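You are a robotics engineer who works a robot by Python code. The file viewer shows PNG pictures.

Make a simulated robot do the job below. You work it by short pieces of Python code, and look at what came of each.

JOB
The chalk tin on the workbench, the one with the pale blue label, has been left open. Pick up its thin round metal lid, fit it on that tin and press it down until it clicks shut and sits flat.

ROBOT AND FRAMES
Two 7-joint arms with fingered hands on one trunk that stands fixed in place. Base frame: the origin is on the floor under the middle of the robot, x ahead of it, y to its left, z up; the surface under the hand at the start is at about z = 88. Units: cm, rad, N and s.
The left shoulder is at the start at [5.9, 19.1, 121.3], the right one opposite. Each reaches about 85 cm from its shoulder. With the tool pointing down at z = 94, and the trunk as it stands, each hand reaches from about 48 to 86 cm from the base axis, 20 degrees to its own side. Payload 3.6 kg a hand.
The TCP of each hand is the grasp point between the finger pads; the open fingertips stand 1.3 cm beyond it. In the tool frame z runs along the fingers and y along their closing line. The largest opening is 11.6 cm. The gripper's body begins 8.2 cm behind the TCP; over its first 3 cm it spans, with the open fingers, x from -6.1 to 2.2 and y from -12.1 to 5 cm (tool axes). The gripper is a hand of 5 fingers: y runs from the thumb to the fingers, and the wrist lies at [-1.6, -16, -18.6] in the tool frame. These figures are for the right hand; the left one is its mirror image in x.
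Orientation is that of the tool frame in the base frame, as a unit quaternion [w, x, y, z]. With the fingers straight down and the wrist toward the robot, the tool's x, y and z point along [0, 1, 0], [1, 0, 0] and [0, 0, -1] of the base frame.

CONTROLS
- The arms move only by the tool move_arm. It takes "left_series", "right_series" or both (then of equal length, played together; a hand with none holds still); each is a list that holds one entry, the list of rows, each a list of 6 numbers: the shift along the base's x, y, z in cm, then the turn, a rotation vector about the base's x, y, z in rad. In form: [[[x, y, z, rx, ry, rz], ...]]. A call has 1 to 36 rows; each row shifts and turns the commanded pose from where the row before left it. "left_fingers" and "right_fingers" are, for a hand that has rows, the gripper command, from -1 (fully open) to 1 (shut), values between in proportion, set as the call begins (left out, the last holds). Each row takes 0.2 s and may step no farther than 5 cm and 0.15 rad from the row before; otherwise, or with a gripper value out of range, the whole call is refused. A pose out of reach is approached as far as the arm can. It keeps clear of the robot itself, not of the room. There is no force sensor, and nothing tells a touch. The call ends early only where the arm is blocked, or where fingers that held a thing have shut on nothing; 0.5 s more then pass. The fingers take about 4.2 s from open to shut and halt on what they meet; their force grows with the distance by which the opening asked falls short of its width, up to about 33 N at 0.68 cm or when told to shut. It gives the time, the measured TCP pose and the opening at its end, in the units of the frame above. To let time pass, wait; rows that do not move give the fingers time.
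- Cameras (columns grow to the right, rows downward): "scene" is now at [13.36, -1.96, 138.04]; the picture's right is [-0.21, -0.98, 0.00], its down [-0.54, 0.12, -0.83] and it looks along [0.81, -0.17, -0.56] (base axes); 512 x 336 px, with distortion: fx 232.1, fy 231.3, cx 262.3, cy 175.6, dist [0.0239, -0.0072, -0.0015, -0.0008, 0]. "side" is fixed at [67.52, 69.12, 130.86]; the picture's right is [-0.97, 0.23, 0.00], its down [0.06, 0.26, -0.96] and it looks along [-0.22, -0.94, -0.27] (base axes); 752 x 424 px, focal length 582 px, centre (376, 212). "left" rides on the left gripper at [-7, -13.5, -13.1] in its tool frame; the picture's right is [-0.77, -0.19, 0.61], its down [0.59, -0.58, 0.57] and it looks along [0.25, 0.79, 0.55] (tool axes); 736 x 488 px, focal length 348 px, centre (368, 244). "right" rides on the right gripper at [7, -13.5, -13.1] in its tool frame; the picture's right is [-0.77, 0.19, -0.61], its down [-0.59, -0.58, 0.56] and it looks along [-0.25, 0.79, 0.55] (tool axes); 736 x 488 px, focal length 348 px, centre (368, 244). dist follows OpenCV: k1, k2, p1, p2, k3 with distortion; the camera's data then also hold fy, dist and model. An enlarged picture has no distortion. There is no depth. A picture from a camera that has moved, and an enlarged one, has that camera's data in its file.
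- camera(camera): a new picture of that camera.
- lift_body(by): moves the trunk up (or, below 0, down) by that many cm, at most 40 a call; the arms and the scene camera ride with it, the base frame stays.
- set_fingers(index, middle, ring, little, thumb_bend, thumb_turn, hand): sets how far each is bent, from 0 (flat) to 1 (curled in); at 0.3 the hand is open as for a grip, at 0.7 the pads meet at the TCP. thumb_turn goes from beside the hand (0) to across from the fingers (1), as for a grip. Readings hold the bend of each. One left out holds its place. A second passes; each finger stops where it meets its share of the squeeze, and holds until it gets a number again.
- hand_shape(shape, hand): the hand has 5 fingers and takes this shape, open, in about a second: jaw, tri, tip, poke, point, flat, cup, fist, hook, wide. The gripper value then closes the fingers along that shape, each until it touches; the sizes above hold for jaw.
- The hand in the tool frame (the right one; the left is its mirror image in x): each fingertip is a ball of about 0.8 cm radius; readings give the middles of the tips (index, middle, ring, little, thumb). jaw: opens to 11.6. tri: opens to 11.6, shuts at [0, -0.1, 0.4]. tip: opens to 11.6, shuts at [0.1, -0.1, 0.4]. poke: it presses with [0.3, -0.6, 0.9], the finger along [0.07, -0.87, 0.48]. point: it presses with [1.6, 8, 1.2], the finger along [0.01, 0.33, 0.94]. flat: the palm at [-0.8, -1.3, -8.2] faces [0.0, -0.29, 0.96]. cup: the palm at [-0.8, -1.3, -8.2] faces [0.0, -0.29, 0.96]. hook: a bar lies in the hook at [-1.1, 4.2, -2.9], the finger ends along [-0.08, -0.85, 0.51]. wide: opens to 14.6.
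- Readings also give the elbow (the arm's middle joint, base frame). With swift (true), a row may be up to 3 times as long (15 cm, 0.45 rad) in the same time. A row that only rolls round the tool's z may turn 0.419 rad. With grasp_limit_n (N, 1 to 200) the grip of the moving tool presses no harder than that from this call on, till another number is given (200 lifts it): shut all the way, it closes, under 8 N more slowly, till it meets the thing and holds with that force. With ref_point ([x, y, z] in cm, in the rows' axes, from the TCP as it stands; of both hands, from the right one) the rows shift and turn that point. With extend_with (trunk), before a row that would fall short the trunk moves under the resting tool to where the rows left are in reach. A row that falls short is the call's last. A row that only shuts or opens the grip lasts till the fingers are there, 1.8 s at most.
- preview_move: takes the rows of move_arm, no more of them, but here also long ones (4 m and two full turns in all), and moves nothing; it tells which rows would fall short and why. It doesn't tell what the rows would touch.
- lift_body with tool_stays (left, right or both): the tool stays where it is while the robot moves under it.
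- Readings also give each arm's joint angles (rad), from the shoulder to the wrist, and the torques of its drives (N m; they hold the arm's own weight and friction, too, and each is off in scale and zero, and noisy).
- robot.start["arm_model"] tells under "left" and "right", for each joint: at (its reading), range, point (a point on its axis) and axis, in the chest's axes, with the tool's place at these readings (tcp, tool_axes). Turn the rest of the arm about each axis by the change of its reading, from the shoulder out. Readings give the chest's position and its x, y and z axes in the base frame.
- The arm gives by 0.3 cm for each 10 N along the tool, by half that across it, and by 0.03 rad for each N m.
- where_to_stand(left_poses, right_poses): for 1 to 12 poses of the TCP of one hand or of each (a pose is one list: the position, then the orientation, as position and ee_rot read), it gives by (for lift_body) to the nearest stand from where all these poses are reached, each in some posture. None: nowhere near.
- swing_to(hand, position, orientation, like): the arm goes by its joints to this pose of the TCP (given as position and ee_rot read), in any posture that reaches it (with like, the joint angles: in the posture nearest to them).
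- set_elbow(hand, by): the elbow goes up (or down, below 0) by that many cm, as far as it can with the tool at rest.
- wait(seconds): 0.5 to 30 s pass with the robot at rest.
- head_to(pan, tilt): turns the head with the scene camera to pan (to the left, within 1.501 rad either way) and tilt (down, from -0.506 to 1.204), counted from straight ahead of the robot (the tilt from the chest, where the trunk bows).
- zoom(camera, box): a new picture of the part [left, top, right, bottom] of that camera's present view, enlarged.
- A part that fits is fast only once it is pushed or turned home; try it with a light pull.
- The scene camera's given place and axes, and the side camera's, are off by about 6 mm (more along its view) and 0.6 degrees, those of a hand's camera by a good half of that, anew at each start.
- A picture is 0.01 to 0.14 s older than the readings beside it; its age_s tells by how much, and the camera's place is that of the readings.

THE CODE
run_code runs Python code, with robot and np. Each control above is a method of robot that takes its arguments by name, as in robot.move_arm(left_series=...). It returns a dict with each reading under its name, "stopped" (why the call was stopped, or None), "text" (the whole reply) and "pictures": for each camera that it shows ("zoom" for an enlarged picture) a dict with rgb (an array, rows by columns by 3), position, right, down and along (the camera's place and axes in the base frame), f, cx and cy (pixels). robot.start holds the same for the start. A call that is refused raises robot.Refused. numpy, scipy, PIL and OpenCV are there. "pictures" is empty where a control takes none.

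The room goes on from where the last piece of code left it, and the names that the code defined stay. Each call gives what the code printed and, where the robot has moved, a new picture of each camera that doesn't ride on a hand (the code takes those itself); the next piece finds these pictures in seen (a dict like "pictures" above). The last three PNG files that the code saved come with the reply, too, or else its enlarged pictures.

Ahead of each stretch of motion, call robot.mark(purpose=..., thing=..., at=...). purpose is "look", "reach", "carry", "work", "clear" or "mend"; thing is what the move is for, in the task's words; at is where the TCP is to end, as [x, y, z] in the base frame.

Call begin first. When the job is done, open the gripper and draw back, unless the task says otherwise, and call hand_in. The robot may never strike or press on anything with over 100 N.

Request:
begin()

```text
The code runs in /workdir/runs/start0.
time_s: 0.0
left_position: [53.45, 26.97, 116.18]
left_ee_rot: [0.001, 0.707, 0.707, 0.0]
left_gripper_width: 11.6
left_shape: jaw
left_bend: [0.3, 0.3, 0.3, 0.3, 0.3, 0.98]
left_fingertips: [[-0.92, 6.59, 0.52], [0.97, 6.61, 0.52], [2.79, 6.58, 0.08], [4.39, 6.59, -2.01], [-0.06, -6.78, 0.48]]
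left_joint angles: [0.862, 0.815, 0.157, 2.075, 0.775, -1.976, 0.452]
left_joint torques: [8.31, 7.77, 2.99, 2.53, -0.19, 1.96, 0.13]
left_elbow: [27.64, 38.77, 109.53]
right_position: [52.14, -25.46, 124.39]
right_ee_rot: [0.0, 0.706, 0.708, 0.0]
right_gripper_width: 11.6
right_shape: jaw
right_bend: [0.3, 0.3, 0.3, 0.3, 0.3, 0.98]
right_fingertips: [[0.92, 6.62, 0.49], [-0.91, 6.59, 0.47], [-2.87, 6.57, 0.08], [-4.4, 6.63, -2.04], [-0.03, -6.8, 0.42]]
right_joint angles: [1.166, 1.323, -0.251, 1.995, 1.243, -1.705, 0.77]
right_joint torques: [12.21, 7.19, 6.09, -1.49, -0.94, 0.96, -0.1]
right_elbow: [22.97, -45.41, 124.44]
trunk travel left (down, up): [-40.2, 36.1]
chest position: [2.48, -0.07, 120.87]
chest axes: [[0.9969, 0.0004, -0.0783], [-0.0004, 1.0, 0.0], [0.0783, 0.0, 0.9969]]
head pan, tilt: [-0.211, 0.588]
at 0 s; pictures: scene, side
```

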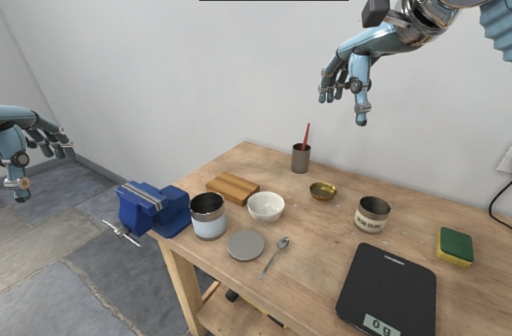

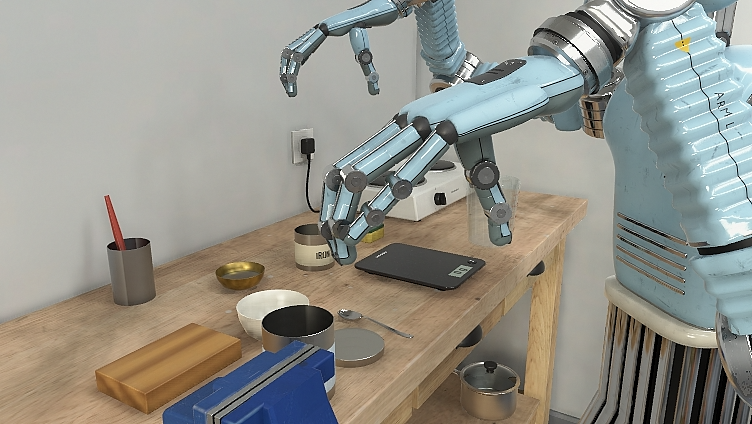

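```python
from PIL import Image
print(robot.start.keys())
print(robot.start['arm_model'])
def sv(p,name): Image.fromarray(p['rgb']).save(name)
def info(p): return {k:(v if k!='rgb' else v.shape) for k,v in p.items()}
for k,p in robot.start['pictures'].items(): print(k,info(p))
z1=robot.zoom(camera='scene',box=[170,175,300,275])['pictures']['zoom']; print(info(z1)); sv(z1,'z1.png')
z2=robot.zoom(camera='side',box=[240,280,420,410])['pictures']['zoom']; print(info(z2)); sv(z2,'z2.png')
```

```text
dict_keys(['stopped', 'text', 'time_s', 'left_position', 'left_ee_rot', 'left_gripper_width', 'left_shape', 'left_bend', 'left_fingertips', 'left_joint angles', 'left_joint torques', 'left_elbow', 'right_position', 'right_ee_rot', 'right_gripper_width', 'right_shape', 'right_bend', 'right_fingertips', 'right_joint angles', 'right_joint torques', 'right_elbow', 'trunk travel left (down, up)', 'chest position', 'chest axes', 'head pan, tilt', 'pictures', 'arm_model'])
{'left': {'at': [0.86237, 0.81489, 0.15691, 2.07572, 0.77493, -1.97536, 0.45256], 'range': [[-1.15192, 2.96706], [-0.40143, 2.56563], [-2.56563, 2.56563], [0.03491, 2.51327], [-2.86234, 2.86234], [-2.00713, 2.00713], [-3.00197, 3.00197]], 'point': [[1.96, 12.46, 0.01], [3.49, 19.06, 0.68], [9.67, 25.03, -3.02], [25.81, 38.65, -9.31], [30.09, 36.42, -0.93], [33.84, 28.55, 16.61], [38.2, 28.56, 13.26]], 'axis': [[0.0001, -0.9553, -0.2955], [0.6505, -0.2244, 0.7257], [-0.661, -0.6378, 0.3953], [0.4711, -0.7628, -0.4429], [-0.1914, 0.4017, -0.8955], [-0.2659, -0.8995, -0.3467], [-0.7932, -0.0003, 0.609]], 'slides': [False, False, False, False, False, False, False], 'tcp': [51.25, 26.94, -0.71], 'tool_axes': [[-0.0005, 1.0, -0.0001], [0.9969, 0.0005, 0.0782], [0.0782, -0.0001, -0.9969]]}, 'right': {'at': [1.16658, 1.32226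, -0.25063, 1.99509, 1.2432, -1.70449, 0.77021], 'range': [[-1.15192, 2.96706], [-0.40143, 2.56563], [-2.56563, 2.56563], [0.03491, 2.51327], [-2.86234, 2.86234], [-2.00713, 2.00713], [-3.00197, 3.00197]], 'point': [[1.96, -12.45, 0.01], [3.81, -18.9, 1.18], [8.29, -27.09, 1.71], [20.44, -45.17, 5.08], [25.42, -40.69, 12.05], [31.82, -27.17, 24.69], [36.19, -27.17, 21.34]], 'axis': [[-0.0001, -0.9553, 0.2955], [-0.393, -0.2717, -0.8785], [0.4794, -0.8758, 0.0565], [-0.6627, -0.3191, 0.6775], [0.327, 0.6906, 0.6451], [0.4246, -0.7172, 0.5526], [0.7932, 0.0004, -0.609]], 'slides': [False, False, False, False, False, False, False], 'tcp': [49.24, -25.54, 7.36], 'tool_axes': [[-0.0008, 1.0, -0.0004], [0.9969, 0.0008, 0.0782], [0.0782, -0.0003, -0.9969]]}}
scene {'position': array([ 13.36,  -1.96, 138.04]), 'right': array([-0.2094, -0.9778,  0.    ]), 'down': array([-0.5427,  0.1162, -0.8319]), 'along': array([ 0.8134, -0.1742, -0.555 ]), 'f': 232.1, 'cx': 262.3, 'cy': 175.6, 'fy': 231.3, 'dist': array([ 0.0239, -0.0072, -0.0015, -0.0008,  0.    ]), 'model': 'radial', 'age_s': 0.046, 'rgb': (336, 512, 3)}
right {'position': array([ 38.52, -18.47, 137.48]), 'right': array([ 0.1873, -0.7679,  0.6127]), 'down': array([-0.5762, -0.591 , -0.5646]), 'along': array([ 0.7956, -0.2472, -0.5531]), 'f': 348.2, 'cx': 368.0, 'cy': 244.0, 'age_s': 0.026, 'rgb': (488, 736, 3)}
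left {'position': array([ 39.96,  20.06, 129.18]), 'right': array([-0.1862, -0.7693, -0.6112]), 'down': array([-0.5787,  0.5886, -0.5644]), 'along': array([ 0.7939,  0.2486, -0.5548]), 'f': 348.2, 'cx': 368.0, 'cy': 244.0, 'age_s': 0.022, 'rgb': (488, 736, 3)}
side {'position': array([ 67.52,  69.12, 130.86]), 'right': array([-0.9723,  0.2337,  0.    ]), 'down': array([ 0.0637,  0.2649, -0.9622]), 'along': array([-0.2249, -0.9355, -0.2724]), 'f': 582.5, 'cx': 376.0, 'cy': 212.0, 'age_s': 0.036, 'rgb': (424, 752, 3)}
{'position': array([ 13.36,  -1.96, 138.04]), 'right': array([-0.2094, -0.9778,  0.    ]), 'down': array([-0.5427,  0.1162, -0.8319]), 'along': array([ 0.8134, -0.1742, -0.555 ]), 'f': 771.5, 'cx': 346.0, 'cy': 1.8, 'age_s': 0.046, 'rgb': (333, 512, 3)}
{'position': array([ 67.52,  69.12, 130.86]), 'right': array([-0.9723,  0.2337,  0.    ]), 'down': array([ 0.0637,  0.2649, -0.9622]), 'along': array([-0.2249, -0.9355, -0.2724]), 'f': 1899.7, 'cx': 526.0, 'cy': -221.8, 'age_s': 0.036, 'rgb': (424, 752, 3)}
at 0 s; pictures: z1.png, z2.png
```

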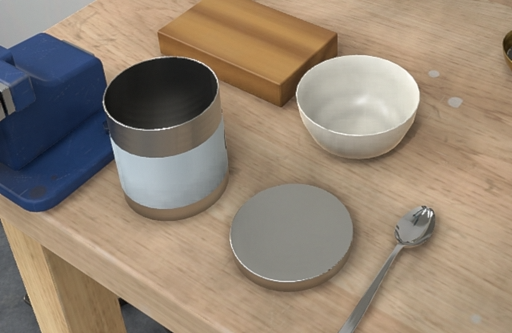

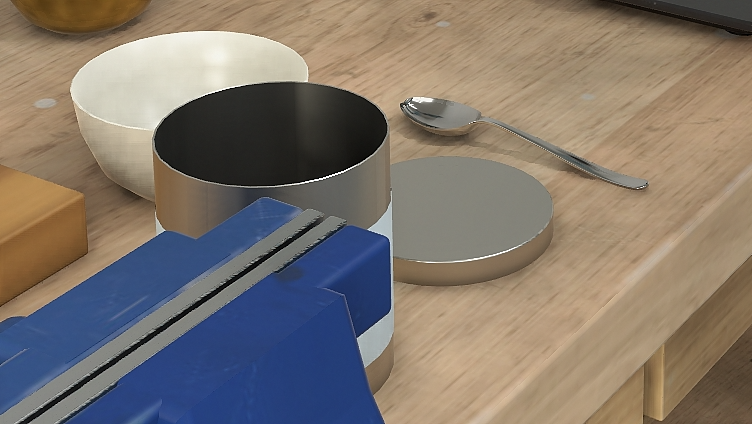

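```python
L0=robot.camera(camera='left')['pictures']['left']; sv(L0,'l0.png')
R0=robot.camera(camera='right')['pictures']['right']; sv(R0,'r0.png')
z3=robot.zoom(camera='scene',box=[182,185,272,267])['pictures']['zoom']; print(info(z3)); Image.fromarray(z3['rgb']).resize((z3['rgb'].shape[1]*2,z3['rgb'].shape[0]*2),Image.BICUBIC).save('z3.png')
```

```text
{'position': array([ 13.36,  -1.96, 138.04]), 'right': array([-0.2094, -0.9778,  0.    ]), 'down': array([-0.5427,  0.1162, -0.8319]), 'along': array([ 0.8134, -0.1742, -0.555 ]), 'f': 940.6, 'cx': 398.5, 'cy': -38.3, 'age_s': 0.046, 'rgb': (333, 512, 3)}
at 0 s; pictures: l0.png, r0.png, z3.png
```

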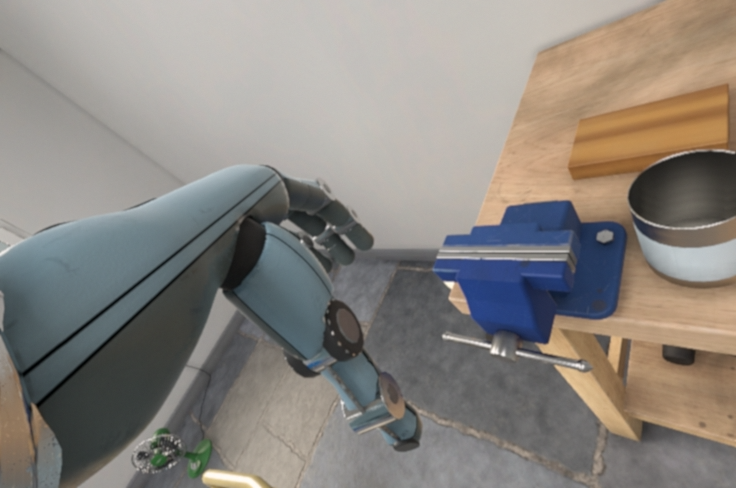

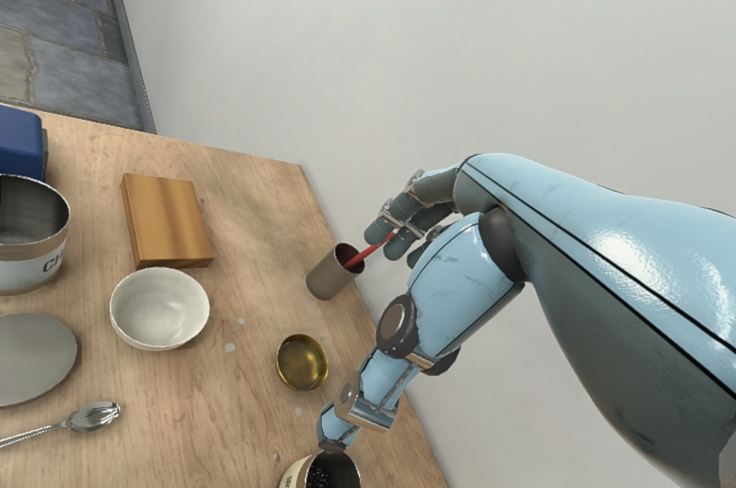

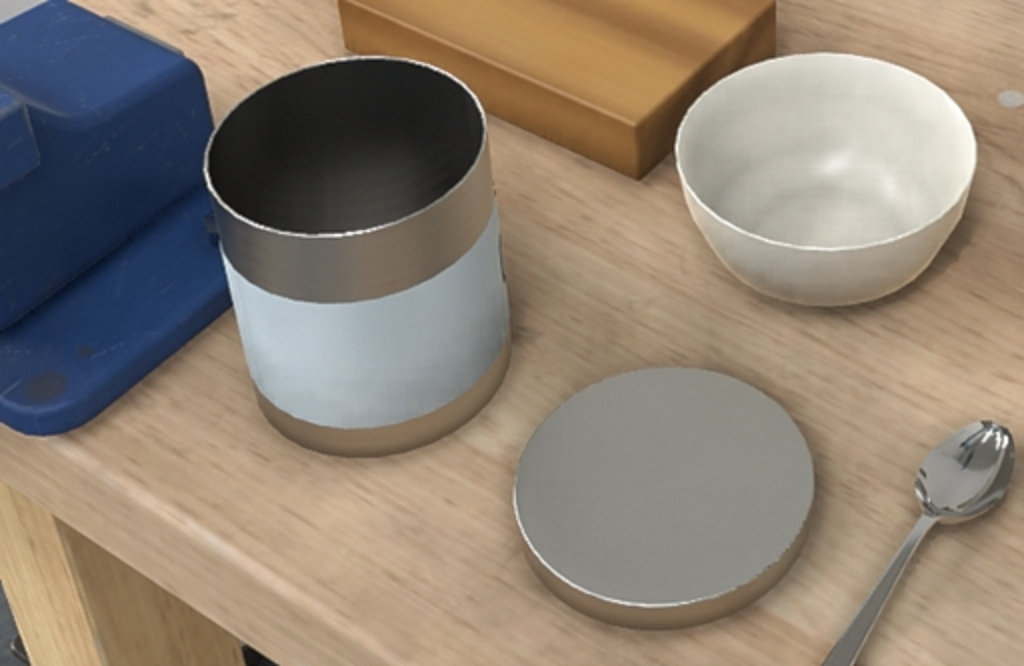

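```python
import cv2
from scipy.optimize import least_squares
from scipy.spatial.transform import Rotation as Rot
from scipy.ndimage import map_coordinates, gaussian_filter
def proj(p,X):
    X=np.atleast_2d(X)-p['position']; x=X@p['right']; y=X@p['down']; z=X@p['along']
    x=x/z;y=y/z
    if 'dist' in p and p['dist'] is not None:
        k1,k2,p1,p2,k3=p['dist']; r2=x*x+y*y; c=1+k1*r2+k2*r2**2+k3*r2**3
        x,y=x*c+2*p1*x*y+p2*(r2+2*x*x), y*c+p1*(r2+2*y*y)+2*p2*x*y
    return np.stack([p['cx']+p['f']*x,p['cy']+p.get('fy',p['f'])*y],-1)
def ray(p,uv):
    uv=np.atleast_2d(np.array(uv,float))
    if 'dist' in p:
        K=np.array([[p['f'],0,p['cx']],[0,p['fy'],p['cy']],[0,0,1]]); n=cv2.undistortPoints(uv.reshape(-1,1,2),K,np.array(p['dist'])).reshape(-1,2)
    else: n=(uv-[p['cx'],p['cy']])/p['f']
    d=n[:,:1]*p['right']+n[:,1:]*p['down']+p['along']; return d/np.linalg.norm(d,axis=1,keepdims=True)
def onz(p,uv,z):
    d=ray(p,uv); t=(z-p['position'][2])/d[:,2]; return p['position']+d*t[:,None]
def circ(c,r,n=120,a0=0,a1=2*np.pi):
    a=np.linspace(a0,a1,n); return np.array(c)+r*np.stack([np.cos(a),np.sin(a),0*a],1)
Zs_tin=robot.zoom(camera='scene',box=[166,187,251,243])['pictures']['zoom']
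Zs_lid=robot.zoom(camera='scene',box=[204,215,289,271])['pictures']['zoom']
Zd=robot.zoom(camera='side',box=[255,298,391,375])['pictures']['zoom']
Zl=robot.zoom(camera='left',box=[510,140,736,290])['pictures']['zoom']
Zr=robot.zoom(camera='right',box=[0,165,377,415])['pictures']['zoom']
for z in (Zs_tin,Zs_lid,Zd,Zl,Zr): print(info(z))
sv(Zd,'a.png'); sv(Zl,'b.png'); sv(Zr,'c.png')
```

```text
{'position': array([ 13.36,  -1.96, 138.04]), 'right': array([-0.2094, -0.9778,  0.    ]), 'down': array([-0.5427,  0.1162, -0.8319]), 'along': array([ 0.8134, -0.1742, -0.555 ]), 'f': 1374.7, 'cx': 573.2, 'cy': -67.8, 'age_s': 0.046, 'rgb': (333, 512, 3)}
{'position': array([ 13.36,  -1.96, 138.04]), 'right': array([-0.2094, -0.9778,  0.    ]), 'down': array([-0.5427,  0.1162, -0.8319]), 'along': array([ 0.8134, -0.1742, -0.555 ]), 'f': 1378.8, 'cx': 349.5, 'cy': -234.8, 'age_s': 0.046, 'rgb': (333, 512, 3)}
{'position': array([ 67.52,  69.12, 130.86]), 'right': array([-0.9723,  0.2337,  0.    ]), 'down': array([ 0.0637,  0.2649, -0.9622]), 'along': array([-0.2249, -0.9355, -0.2724]), 'f': 3207.3, 'cx': 667.8, 'cy': -473.6, 'age_s': 0.036, 'rgb': (424, 752, 3)}
{'position': array([ 39.96,  20.06, 129.18]), 'right': array([-0.1862, -0.7693, -0.6112]), 'down': array([-0.5787,  0.5886, -0.5644]), 'along': array([ 0.7939,  0.2486, -0.5548]), 'f': 1132.8, 'cx': -461.2, 'cy': 338.3, 'age_s': 0.022, 'rgb': (488, 736, 3)}
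{'position': array([ 38.52, -18.47, 137.48]), 'right': array([ 0.1873, -0.7679,  0.6127]), 'down': array([-0.5762, -0.591 , -0.5646]), 'along': array([ 0.7956, -0.2472, -0.5531]), 'f': 679.7, 'cx': 718.3, 'cy': 154.2, 'age_s': 0.026, 'rgb': (488, 736, 3)}
at 0 s; pictures: a.png, b.png, c.png
```

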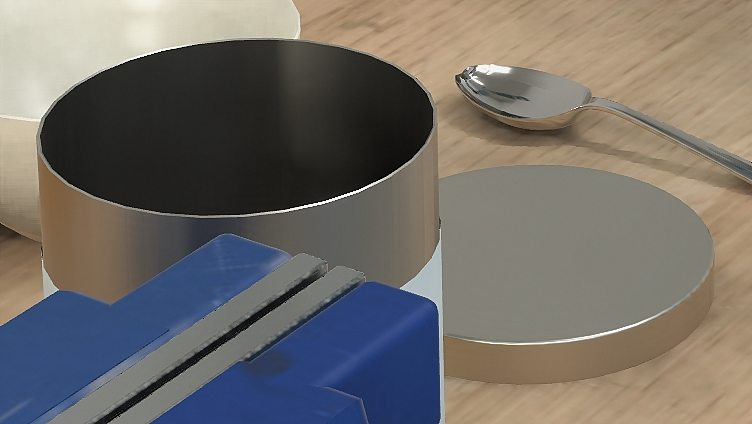

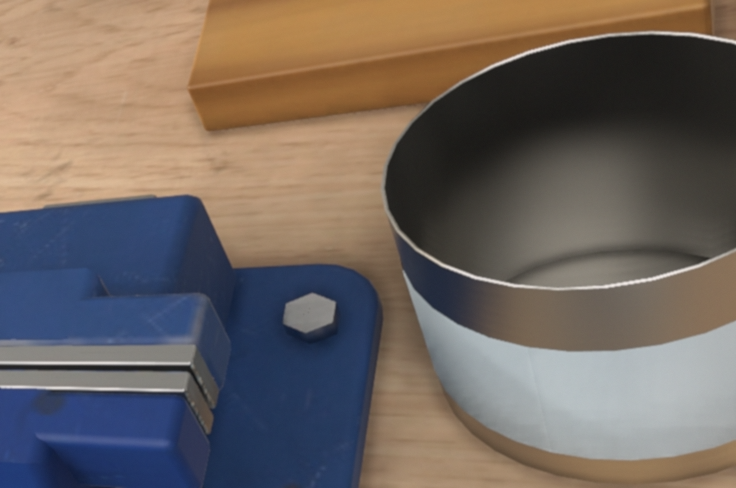

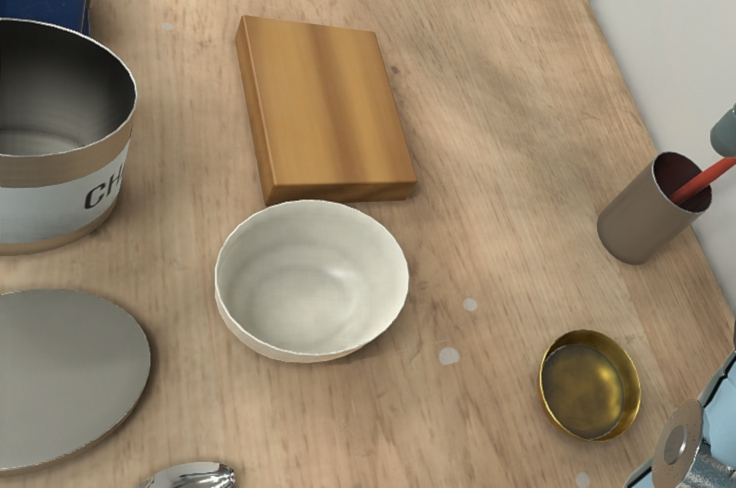

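```python
tinpts=[(Zd,[(37,140),(437,115),(270,39),(200,216),(90,195),(380,180),(100,72),(380,60),(300,207)]),
(Zl,[(384,190),(440,95),(640,32),(560,287),(430,257),(736,250),(520,53),(720,38)]),
(Zr,[(137,95),(0,17),(0,155),(100,43),(100,139),(50,23),(50,155)]),
(z3,np.array([(204,165),(487,120),(370,56),(320,235),(240,216),(440,195),(270,80),(450,74)])/2)]
lidpts=[(Zd,[(713,250),(545,165),(450,176),(445,336),(530,343),(640,322),(690,290),(650,184),(695,212)]),
(Zr,[(150,360),(0,293),(50,289),(120,307),(0,470),(100,438),(135,400),(50,461)]),
(z3,np.array([(514,490),(814,470),(680,367),(645,605),(560,575),(760,568),(580,394),(770,398)])/2)]
def res_c(q,obs):
    r=[]
    for p,uv in obs:
        P=onz(p,uv,q[2]); r+=list(np.linalg.norm(P[:,:2]-q[:2],axis=1)-q[3])
    return np.array(r)
for nm,obs,q0 in (('tin',tinpts,[60,5,97,4.5]),('lid',lidpts,[55,-5,89,4.5])):
    s=least_squares(res_c,q0,args=(obs,)); print(nm,s.x.round(2),np.std(s.fun))
    for o in obs:
        for z in (s.x[2],):
            t=least_squares(lambda q:res_c(np.array([q[0],q[1],z,q[2]]),[o]),s.x[[0,1,3]]); print('  ',o[0]['position'],t.x.round(2),np.std(t.fun).round(3))
sv(Zs_tin,'a.png'); sv(Zs_lid,'b.png')
```

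```text
tin [61.73  2.79 98.26  4.46] 0.3572367240974056
   [ 67.52  69.12 130.86] [61.54  2.82  4.41] 0.028
   [ 39.96  20.06 129.18] [61.49  3.29  4.37] 0.021
   [ 38.52 -18.47 137.48] [61.71  2.54  4.51] 0.036
   [ 13.36  -1.96 138.04] [62.36  2.53  4.46] 0.045
lid [53.57 -6.25 89.34  4.88] 0.2576759579721048
   [ 67.52  69.12 130.86] [53.2  -6.06  4.81] 0.038
   [ 38.52 -18.47 137.48] [53.45 -6.37  4.85] 0.044
   [ 13.36  -1.96 138.04] [54.02 -6.28  4.78] 0.054
at 0 s; pictures: a.png, b.png
```

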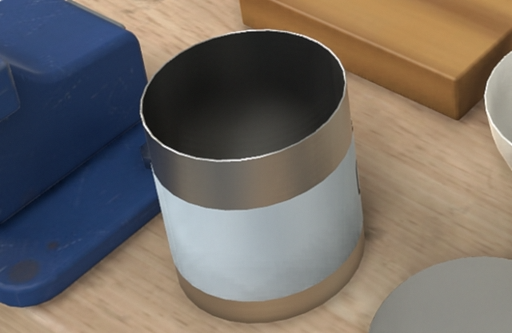

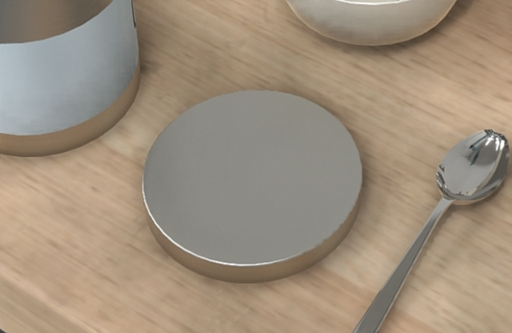

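```python
bowlpts=[(Zr,[(215,275),(409,275),(310,199),(310,354),(245,222),(385,228),(245,334),(380,330)]),
(z3,np.array([(676,150),(977,155),(825,53),(825,249),(720,83),(935,88),(720,220),(935,220)])/2),
(z2,[(71,88),(308,62),(200,31),(140,127),(100,55),(270,38),(100,115)])]
s=least_squares(res_c,[68,-9,93,5],args=(bowlpts,)); print('bowl',s.x.round(2),np.std(s.fun))
# bottom edges in scene
for nm,p,uv,c,r in (('tin bottom',Zs_tin,[(180,283),(215,313),(262,322),(310,310),(345,285),(363,250)],(62.36,2.53),4.46),('lid bottom',Zs_lid,[(155,238),(190,270),(245,283),(300,270),(340,243)],(54.02,-6.28),4.78),('lid bottom side',Zd,[(445,377),(530,384),(600,376),(660,355),(700,325)],(53.2,-6.06),4.81)):
    t=least_squares(lambda q:res_c(np.array([c[0],c[1],q[0],r]),[(p,uv)]),[88]); print(nm,t.x,t.fun.round(2))
print('spoon',onz(z1,[(425,207),(402,243),(345,330)],88.6).round(1), onz(z2,[(402,105),(485,118),(645,185)],88.6).round(1))
print('edge',onz(z1,[(0,203),(190,330)],88.1).round(1))
# top view
S0=robot.start['pictures']['scene']
def R_yaw(a,pitch=0):
    R=np.array([[0,1,0],[1,0,0],[0,0,-1.]]).T
    return Rot.from_euler('z',a,degrees=True).as_matrix()@Rot.from_euler('y',pitch,degrees=True).as_matrix()@R
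def quat(R): q=Rot.from_matrix(R).as_quat(); return [q[3],q[0],q[1],q[2]]
def Rq(q): return Rot.from_quat([q[1],q[2],q[3],q[0]]).as_matrix()
p0=np.array(robot.start['right_position'])
for yaw in (-15,0,10,20):
    rows=[list(np.array([53.5,-6.3,100])-p0)+[0,0,np.radians(yaw)],[0,0,-10.5,0,0,0],[0,0,13,0,0,0],[8.2,9.1,0,0,0,0],[0,0,-4,0,0,0]]
    print(yaw,robot.preview_move(right_series=[rows])['text'])
```

```text
bowl [ 64.04 -13.93  93.41   5.39] 0.24617526615828847
tin bottom [88.18693253] [ 0.01 -0.1   0.01  0.04  0.03 -0.01]
lid bottom [88.12917937] [ 0.04  0.04  0.01 -0.07  0.01]
lid bottom side [88.16548256] [ 0.04 -0.04 -0.02  0.01  0.05]
spoon [[ 54.6 -17.5  88.6]
 [ 51.5 -14.6  88.6]
 [ 45.1  -8.7  88.6]] [[ 53.  -18.2  88.6]
 [ 49.2 -15.8  88.6]
 [ 43.5  -7.2  88.6]]
edge [[62.9 17.1 88.1]
 [47.7  2.  88.1]]
-15 every row is in reach
right fingertips at the last pose, as now bent (base frame): [[68.2, 1.9, 98.0], [67.7, 0.0, 98.0], [67.3, -1.7, 98.5], [66.8, -3.2, 100.5], [55.1, 4.4, 98.1]]
0 every row is in reach
right fingertips at the last pose, as now bent (base frame): [[68.2, 3.6, 98.0], [68.2, 1.7, 98.0], [68.2, -0.1, 98.5], [68.2, -1.7, 100.5], [54.9, 2.7, 98.1]]
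10 every row is in reach
right fingertips at the last pose, as now bent (base frame): [[67.9, 4.8, 98.0], [68.3, 2.9, 98.0], [68.6, 1.1, 98.5], [68.9, -0.5, 100.5], [55.0, 1.5, 98.1]]
20 every row is in reach
right fingertips at the last pose, as now bent (base frame): [[67.5, 5.8, 98.0], [68.1, 4.0, 98.0], [68.8, 2.3, 98.5], [69.3, 0.8, 100.5], [55.3, 0.4, 98.1]]
at 0 s; pictures: scene, side
```

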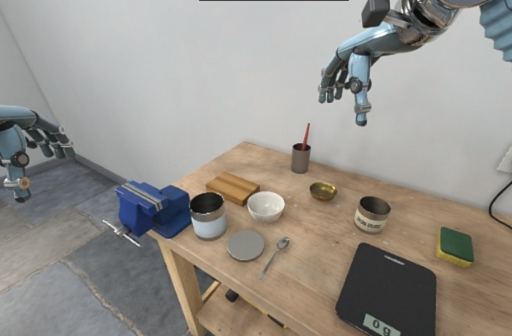

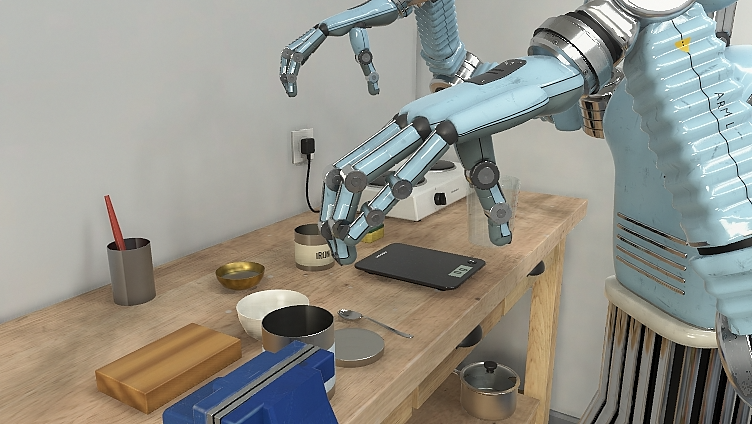

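```python
cmdP=np.array(robot.start['right_position'],float); cmdR=Rq(robot.start['right_ee_rot'])
last=robot.start
def rows_to(P,R=None,ctrl=(),n=10,ease=True):
    pts=[cmdP]+[np.array(c,float) for c in ctrl]+[np.array(P,float)]
    def bez(t):
        q=[p.copy() for p in pts]
        while len(q)>1: q=[(1-t)*a+t*b for a,b in zip(q[:-1],q[1:])]
        return q[0]
    rv=np.zeros(3) if R is None else Rot.from_matrix(R@cmdR.T).as_rotvec()
    u=np.linspace(0,1,n+1); s=(3*u**2-2*u**3) if ease else u
    return [list(map(float,bez(s[i+1])-bez(s[i])))+list(map(float,rv*(s[i+1]-s[i]))) for i in range(n)]
def show(r):
    print('t',r['time_s'],'stopped',r['stopped'])
    for k in ('position','ee_rot','gripper_width','bend','fingertips','joint angles','joint torques'): print('  ',k,r['right_'+k])
    print('   chest',r['chest position'],'cmd',cmdP.round(2))
def go(P,R=None,ctrl=(),n=10,ease=True,extra=0,**kw):
    global cmdP,cmdR,last
    rows=rows_to(P,R,ctrl,n,ease)+[[0]*6]*extra
    r=robot.move_arm(right_series=[rows],**kw)
    cmdP=np.array(P,float)
    if R is not None: cmdR=R
    last=r; show(r); return r
def tips(r,h='right'): return np.array(r[h+'_position'])+np.array(r[h+'_fingertips'])@Rq(r[h+'_ee_rot']).T
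robot.mark(purpose='reach',thing='thin round metal lid',at=[53.5,-6.3,89.5])
r=robot.hand_shape(shape='tri',hand='right'); show(r)
```

```text
t 0.9 stopped None
   position [52.11, -25.49, 124.4]
   ee_rot [0.0, 0.707, 0.707, 0.0]
   gripper_width 10.69
   bend [0.3, 0.3, 0.93, 0.92, 0.36, 0.98]
   fingertips [[1.03, 6.61, 0.47], [-0.91, 6.59, 0.47], [-2.69, -2.5, -4.82], [-3.78, -2.77, -5.07], [-0.03, -6.8, 0.42]]
   joint angles [1.168, 1.323, -0.251, 1.995, 1.243, -1.705, 0.771]
   joint torques [12.62, 7.1, 5.95, -1.67, -0.92, 0.96, -0.12]
   chest [2.48, -0.07, 120.87] cmd [ 52.14 -25.46 124.39]
at 1 s; pictures: scene, side
```

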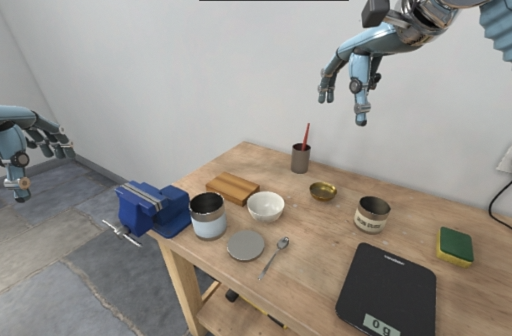

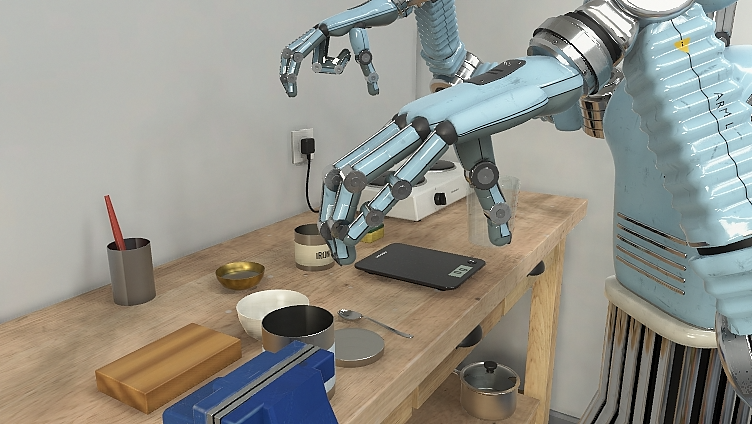

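```python
A={'r':r,'side':robot.zoom(camera='side',box=[265,25,405,104])['pictures']['zoom'],'scene':robot.zoom(camera='scene',box=[295,62,401,132])['pictures']['zoom'],'right':robot.camera(camera='right')['pictures']['right']}
Rg=R_yaw(6)
r=go([53.5,-6.3,95.5],Rg,ctrl=[[52.5,-12,119],[53.5,-6.3,110]],n=16)
B={'r':r,'right':robot.camera(camera='right')['pictures']['right'],'side':robot.zoom(camera='side',box=[255,260,455,373])['pictures']['zoom'],'scene':robot.zoom(camera='scene',box=[170,175,310,267])['pictures']['zoom']}
sv(B['right'],'a.png'); sv(B['side'],'b.png'); sv(A['side'],'c.png')
print(tips(r).round(2))
```

```text
t 4.8 stopped None
   position [53.36, -6.3, 95.49]
   ee_rot [-0.001, 0.67, 0.742, 0.0]
   gripper_width 11.58
   bend [0.3, 0.3, 0.95, 0.96, 0.28, 0.98]
   fingertips [[1.03, 6.61, 0.47], [-0.91, 6.59, 0.47], [-2.6, -2.66, -5.08], [-3.69, -2.94, -5.95], [-0.03, -6.8, 0.42]]
   joint angles [0.93, 0.827, -0.899, 2.154, 0.436, -1.487, 1.194]
   joint torques [13.77, 4.42, 6.68, 2.11, -1.27, 0.58, -0.08]
   chest [2.41, 0.11, 120.88] cmd [53.5 -6.3 95.5]
[[ 59.83  -4.6   95.01]
 [ 60.01  -6.53  95.01]
 [ 50.99  -9.16 100.57]
 [ 50.82 -10.28 101.44]
 [ 46.6   -7.02  95.08]]
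at 5 s; pictures: scene, side, a.png, b.png, c.png
```

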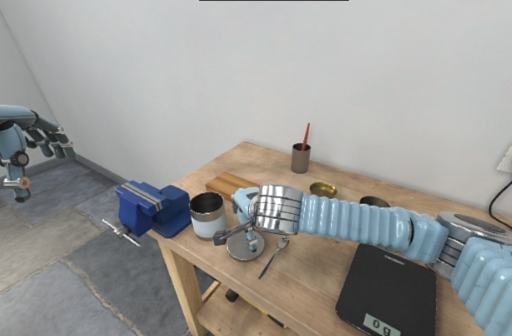

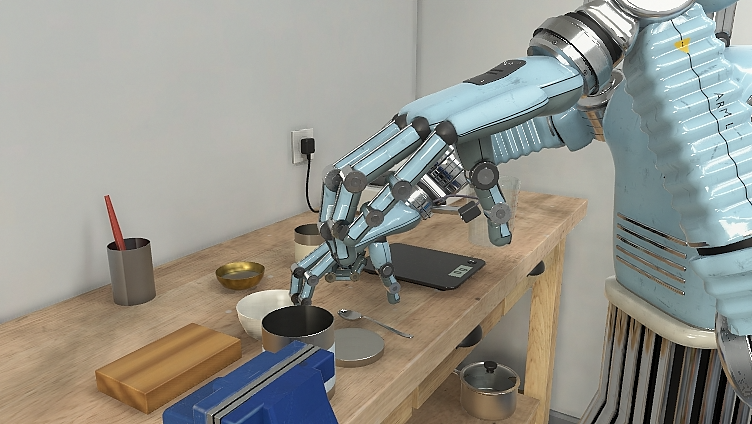

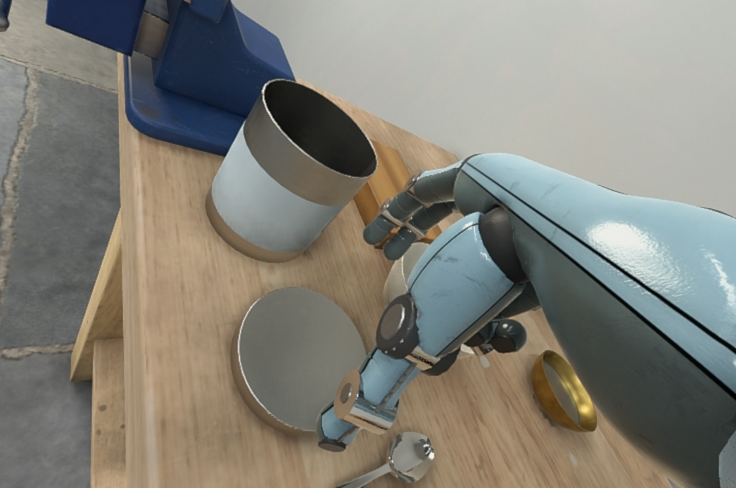

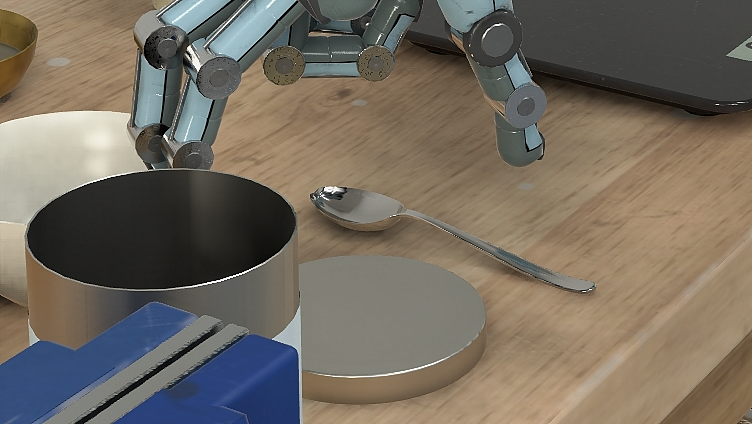

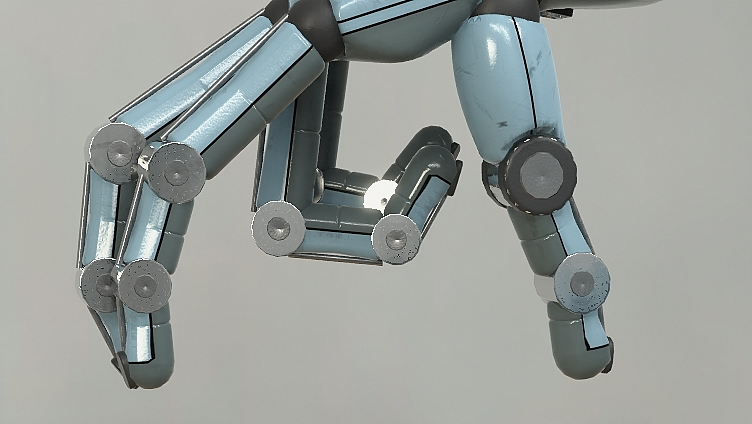

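```python
B['rl']=robot.zoom(camera='right',box=[180,275,460,461])['pictures']['zoom']
B['rt']=robot.zoom(camera='right',box=[160,70,460,269])['pictures']['zoom']
B['sd']=robot.zoom(camera='side',box=[300,275,470,371])['pictures']['zoom']
def overlay(p,name,curves=(),pts=(),scale=1,balls=()):
    im=cv2.resize(p['rgb'],None,fx=scale,fy=scale,interpolation=cv2.INTER_CUBIC).copy()
    f=lambda uv:tuple(int(round(x)) for x in ((np.array(uv))*scale-0.5)*16)
    for c in curves:
        for uv in proj(p,c): cv2.circle(im,f(uv),14,(255,0,0),-1,cv2.LINE_AA,4)
    for X in pts: cv2.circle(im,f(proj(p,X)[0]),40,(0,255,0),1,cv2.LINE_AA,4)
    for X in balls:
        d=np.array(X)-p['position']; d/=np.linalg.norm(d); a=np.cross(d,[0,0,1.]); a/=np.linalg.norm(a); b=np.cross(d,a); t=np.linspace(0,2*np.pi,24)
        for uv in proj(p,np.array(X)+0.8*(np.cos(t)[:,None]*a+np.sin(t)[:,None]*b)): cv2.circle(im,f(uv),14,(255,255,0),-1,cv2.LINE_AA,4)
    Image.fromarray(im).save(name)
sv(B['rl'],'a.png'); sv(B['rt'],'b.png'); sv(B['sd'],'c.png')
for k in ('rl','rt','sd'): print(k,proj(B[k],tips(B['r'])).round(1).tolist())
print(proj(A['side'],tips(A['r'])).round(1).tolist())
print(info(B['right']))
```

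```text
rl [[489.9, -94.1], [543.2, -52.4], [751.0, 152.6], [838.4, 178.1], [384.4, 416.4]]
rt [[506.5, 414.8], [556.3, 453.7], [750.5, 645.3], [832.2, 669.2], [407.8, 891.9]]
sd [[24.4, 184.5], [11.6, 158.9], [269.2, -56.2], [266.9, -92.5], [412.7, 109.8]]
[[140.8, 364.7], [135.1, 359.9], [421.8, 174.2], [423.9, 165.2], [579.0, 352.7]]
{'position': array([ 39.2 ,  -0.82, 108.71]), 'right': array([ 0.2634, -0.7466,  0.6109]), 'down': array([-0.512 , -0.6449, -0.5675]), 'along': array([ 0.8177, -0.1632, -0.5521]), 'f': 348.2, 'cx': 368.0, 'cy': 244.0, 'age_s': 0.044, 'rgb': (488, 736, 3)}
at 5 s; pictures: a.png, b.png, c.png
```

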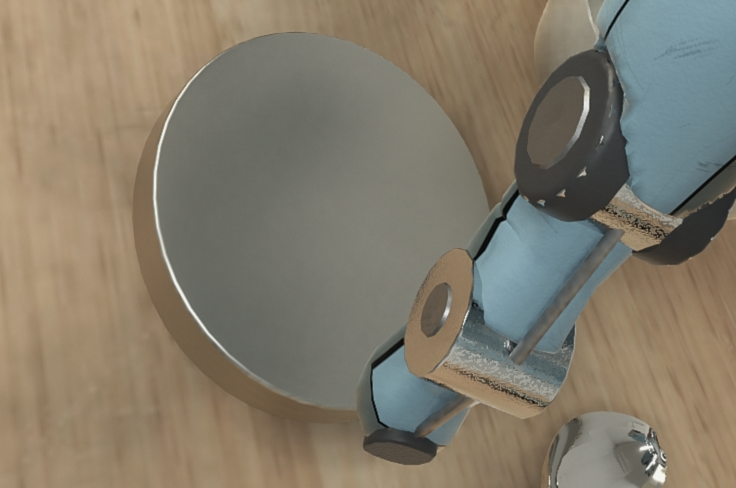

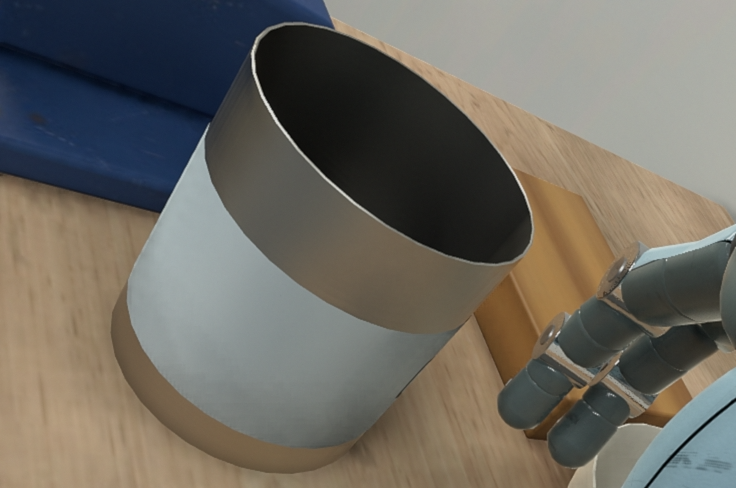

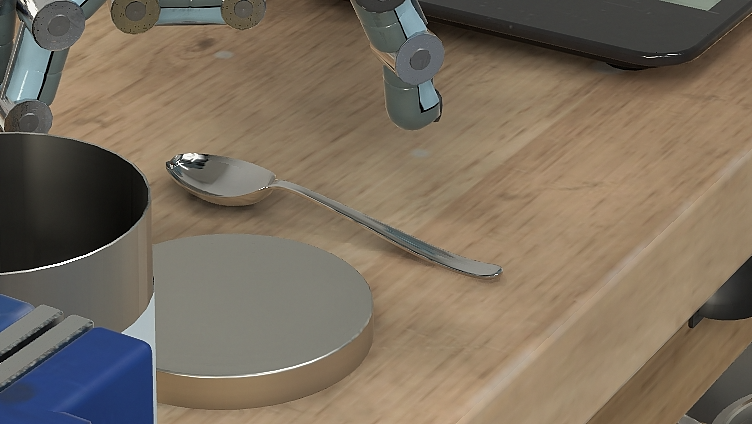

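```python
def corr(p,e):
    M=np.stack([p['right'],p['down'],p['along']],1); q=dict(p)
    q['position']=p['position']+M@e[:3]; M2=M@Rot.from_rotvec(e[3:]).as_matrix()
    q['right'],q['down'],q['along']=M2.T; return q
CAMS=['scene','side','left','right']
SIG={'scene':[.35,.35,.6]+[.006]*3,'side':[.35,.35,.6]+[.006]*3,'left':[.2,.2,.35]+[.0035]*3,'right':[.2,.2,.35]+[.0035]*3}
OBS=[('side',Zd,'tin',tinpts[0][1]),('left',Zl,'tin',tinpts[1][1]),('right',Zr,'tin',tinpts[2][1]),('scene',z3,'tin',tinpts[3][1]),
('side',Zd,'lid',lidpts[0][1]),('right',Zr,'lid',lidpts[1][1]),('scene',z3,'lid',lidpts[2][1]),
('right',Zr,'bowl',bowlpts[0][1]),('scene',z3,'bowl',bowlpts[1][1]),('side',z2,'bowl',bowlpts[2][1]),
('scene',Zs_tin,'tinb',[(180,283),(215,313),(262,322),(310,310),(345,285),(363,250)]),('scene',Zs_lid,'lidb',[(155,238),(190,270),(245,283),(300,270),(340,243)]),('side',Zd,'lidb',[(445,377),(530,384),(600,376),(660,355),(700,325)]),
('right',B['rl'],'lid',[(154,190),(175,100),(225,50),(300,32),(400,69),(460,132),(487,195),(172,275),(215,345),(280,393)]),
('right',B['rl'],'lidb',[(134,215),(150,295),(200,370),(270,414)]),
('right',B['rt'],'tin',[(251,52),(290,22),(360,40),(440,91),(500,153),(534,225),(490,265),(420,245),(350,200),(285,132),(260,90)]),
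('right',B['rt'],'tinb',[(111,330),(130,385),(185,440),(280,473),(325,464)])]
PTS=[('right',B['rt'],tips(B['r'])[0],(522,405)),('right',B['rt'],tips(B['r'])[1],(572,443)),('right',B['rl'],tips(B['r'])[4],(408,403)),
('side',B['sd'],tips(B['r'])[4],(411,104)),('side',A['side'],tips(A['r'])[0],(149,364)),('side',A['side'],tips(A['r'])[4],(581,352))]
def cdist(p,c,r,uv,Rm=None):
    C=circ([0,0,0],r,721); C=(C if Rm is None else C@Rm.T)+c
    P=proj(p,C); uv=np.array(uv,float); out=[]
    sc=np.dot(np.array(c)-p['position'],p['along'])/p['f']
    for u in uv:
        i=np.argmin(((P[:-1]-u)**2).sum(1)); t=P[i+1]-P[i-1 if i else -2]; t/=np.linalg.norm(t); d=u-P[i]; out.append((t[0]*d[1]-t[1]*d[0])*sc)
    return np.array(out)
def unpack(x):
    E={c:x[6*i:6*i+6] for i,c in enumerate(CAMS)}; g=x[24:]
    G={'tin':(g[0:3],g[3]),'lid':(g[4:7],g[7]),'bowl':(g[8:11],g[11]),'tinb':(np.array([g[0],g[1],g[12]]),g[3]),'lidb':(np.array([g[4],g[5],g[12]]),g[7])}
    return E,G
def BA(x):
    E,G=unpack(x); r=[]
    for c in CAMS: r+=list(E[c]/SIG[c])
    for c,p,k,uv in OBS: r+=list(cdist(corr(p,E[c]),G[k][0],G[k][1],uv)/0.05)
    for c,p,X,uv in PTS:
        q=corr(p,E[c]); r+=list((proj(q,X)[0]-uv)*np.dot(X-q['position'],q['along'])/q['f']/0.08)
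    return np.array(r)
x0=np.r_[np.zeros(24),61.7,2.8,98.26,4.45,53.5,-6.3,89.3,4.8,64,-13.9,93.4,5.4,88.1]
s=least_squares(BA,x0,x_scale=np.r_[sum([SIG[c] for c in CAMS],[]),[.1]*13]); E,G=unpack(s.x)
np.set_printoptions(suppress=True,precision=3,linewidth=160)
print(E); print(G); print(np.std(s.fun), np.sqrt(np.diag(np.linalg.inv(s.jac.T@s.jac)))[24:]); print(s.fun[-12:])
cv=[circ(*G[k],n=90) for k in ('tin','lid','tinb','lidb')]
overlay(corr(B['rl'],E['right']),'a.png',cv,balls=tips(B['r'])[[0,1,4]],scale=1.5)
overlay(corr(B['rt'],E['right']),'b.png',cv,balls=tips(B['r'])[[0,1,4]],scale=1.5)
overlay(corr(B['sd'],E['side']),'c.png',cv,balls=tips(B['r'])[[0,1,4]],scale=1.5)
```

```text
{'scene': array([ 0.017,  0.76 , -0.666,  0.003, -0.   , -0.002]), 'side': array([ 0.077,  0.286, -0.175,  0.002, -0.002, -0.002]), 'left': array([ 0.006, -0.09 , -0.48 ,  0.001,  0.002, -0.001]), 'right': array([-0.386,  0.141,  0.077, -0.005, -0.002,  0.006])}
{'tin': (array([61.568,  2.679, 98.01 ]), np.float64(4.467740169068809)), 'lid': (array([53.206, -6.117, 89.178]), np.float64(4.8173102026655785)), 'bowl': (array([ 63.704, -13.849,  93.136]), np.float64(5.444429152511147)), 'tinb': (array([61.568,  2.679, 87.997]), np.float64(4.467740169068809)), 'lidb': (array([53.206, -6.117, 87.997]), np.float64(4.8173102026655785))}
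0.8059778818414877 [0.064 0.053 0.054 0.012 0.057 0.052 0.06  0.013 0.059 0.061 0.058 0.014 0.062]
[-0.349  0.075 -0.366  0.398  0.927  0.228  1.146  1.132 -1.152 -0.383  0.767  0.028]
at 5 s; pictures: a.png, b.png, c.png
```

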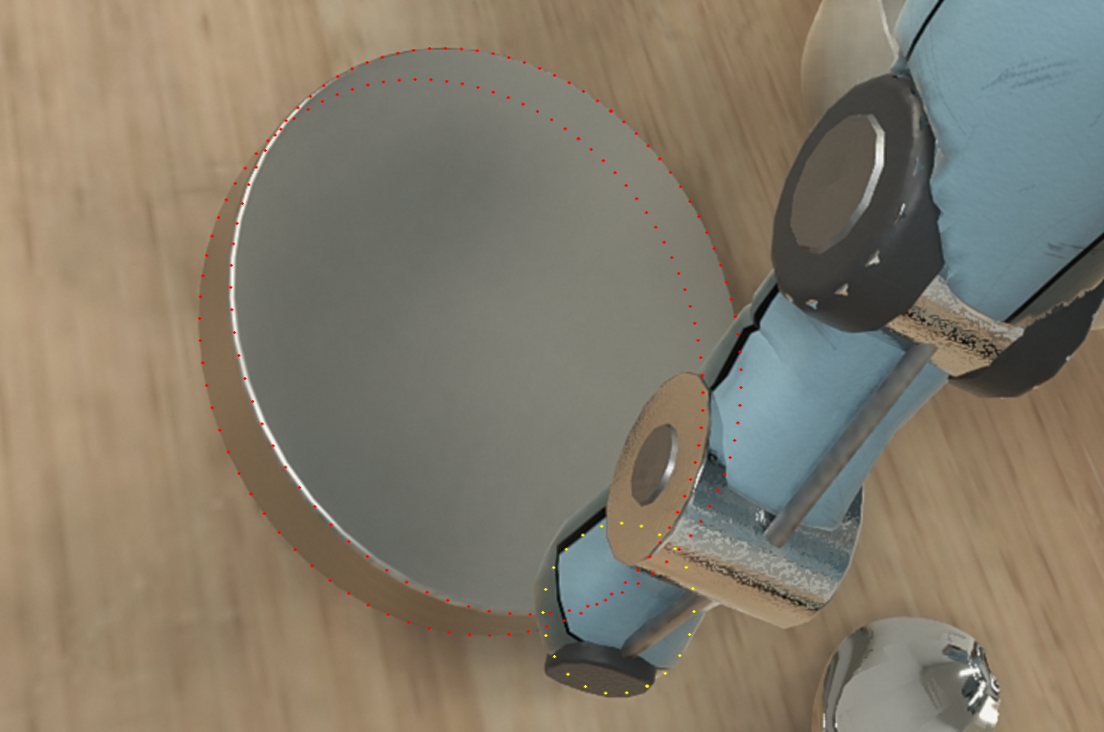

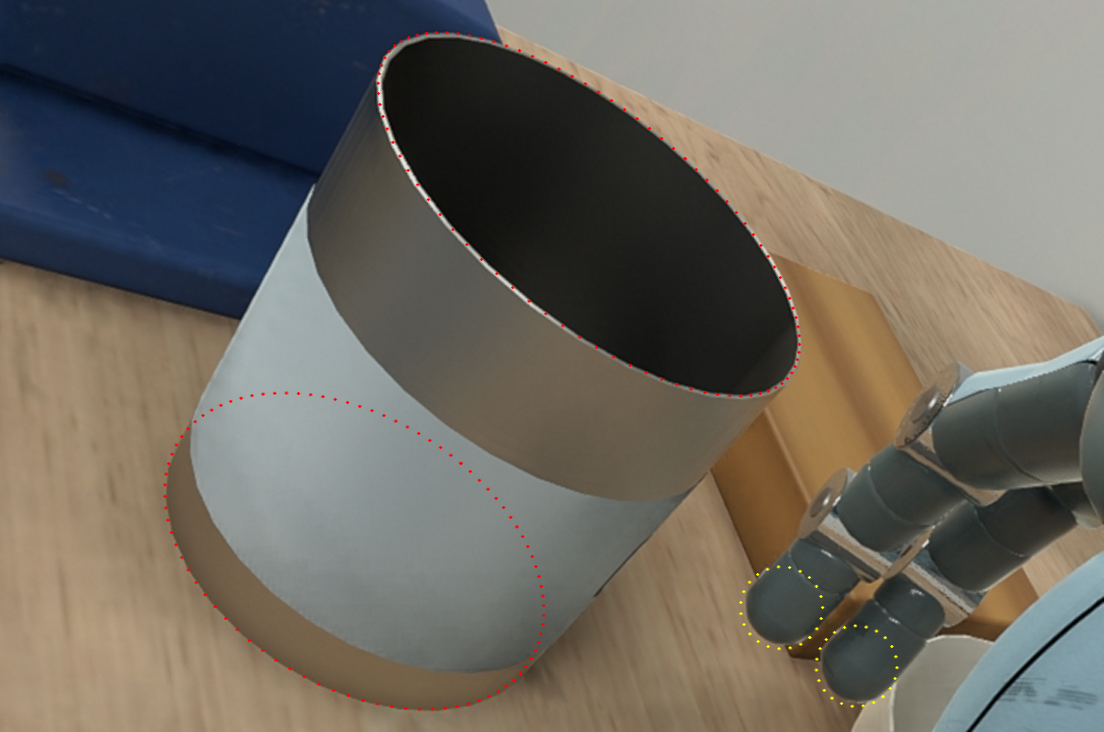

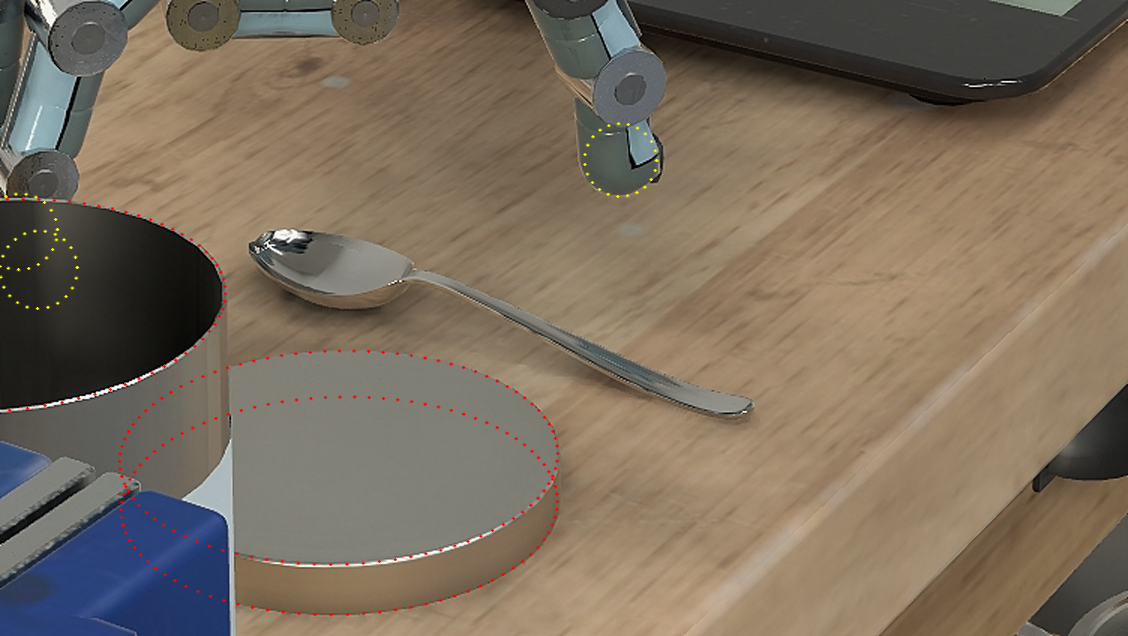

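```python
robot.mark(purpose='reach',thing='thin round metal lid',at=[53.2,-6.1,89.4])
r=go([53.3,-6.12,89.38],n=7)
C={'r':r,'right':robot.zoom(camera='right',box=[170,170,620,469])['pictures']['zoom'],'sd':robot.zoom(camera='side',box=[300,305,430,378])['pictures']['zoom']}
print(tips(r))
overlay(corr(C['right'],E['right']),'a.png',cv,balls=tips(r)[[0,1,4]],scale=1.5)
overlay(corr(C['sd'],E['side']),'b.png',cv,balls=tips(r)[[0,1,4]],scale=1.5)
```

```text
t 6.7 stopped None
   position [53.33, -6.29, 89.4]
   ee_rot [-0.001, 0.67, 0.742, 0.0]
   gripper_width 11.58
   bend [0.3, 0.3, 0.95, 0.96, 0.28, 0.98]
   fingertips [[1.03, 6.61, 0.47], [-0.91, 6.59, 0.47], [-2.6, -2.66, -5.08], [-3.69, -2.94, -5.95], [-0.03, -6.8, 0.42]]
   joint angles [0.834, 0.792, -0.983, 2.073, 0.288, -1.368, 1.22]
   joint torques [13.24, 4.3, 6.76, 3.0, -1.24, 0.5, -0.13]
   chest [2.38, 0.02, 120.93] cmd [53.3  -6.12 89.38]
[[ 59.8    -4.592  88.923]
 [ 59.978  -6.524  88.92 ]
 [ 50.956  -9.154  94.48 ]
 [ 50.789 -10.268  95.348]
 [ 46.568  -7.011  88.989]]
at 7 s; pictures: scene, side, a.png, b.png
```

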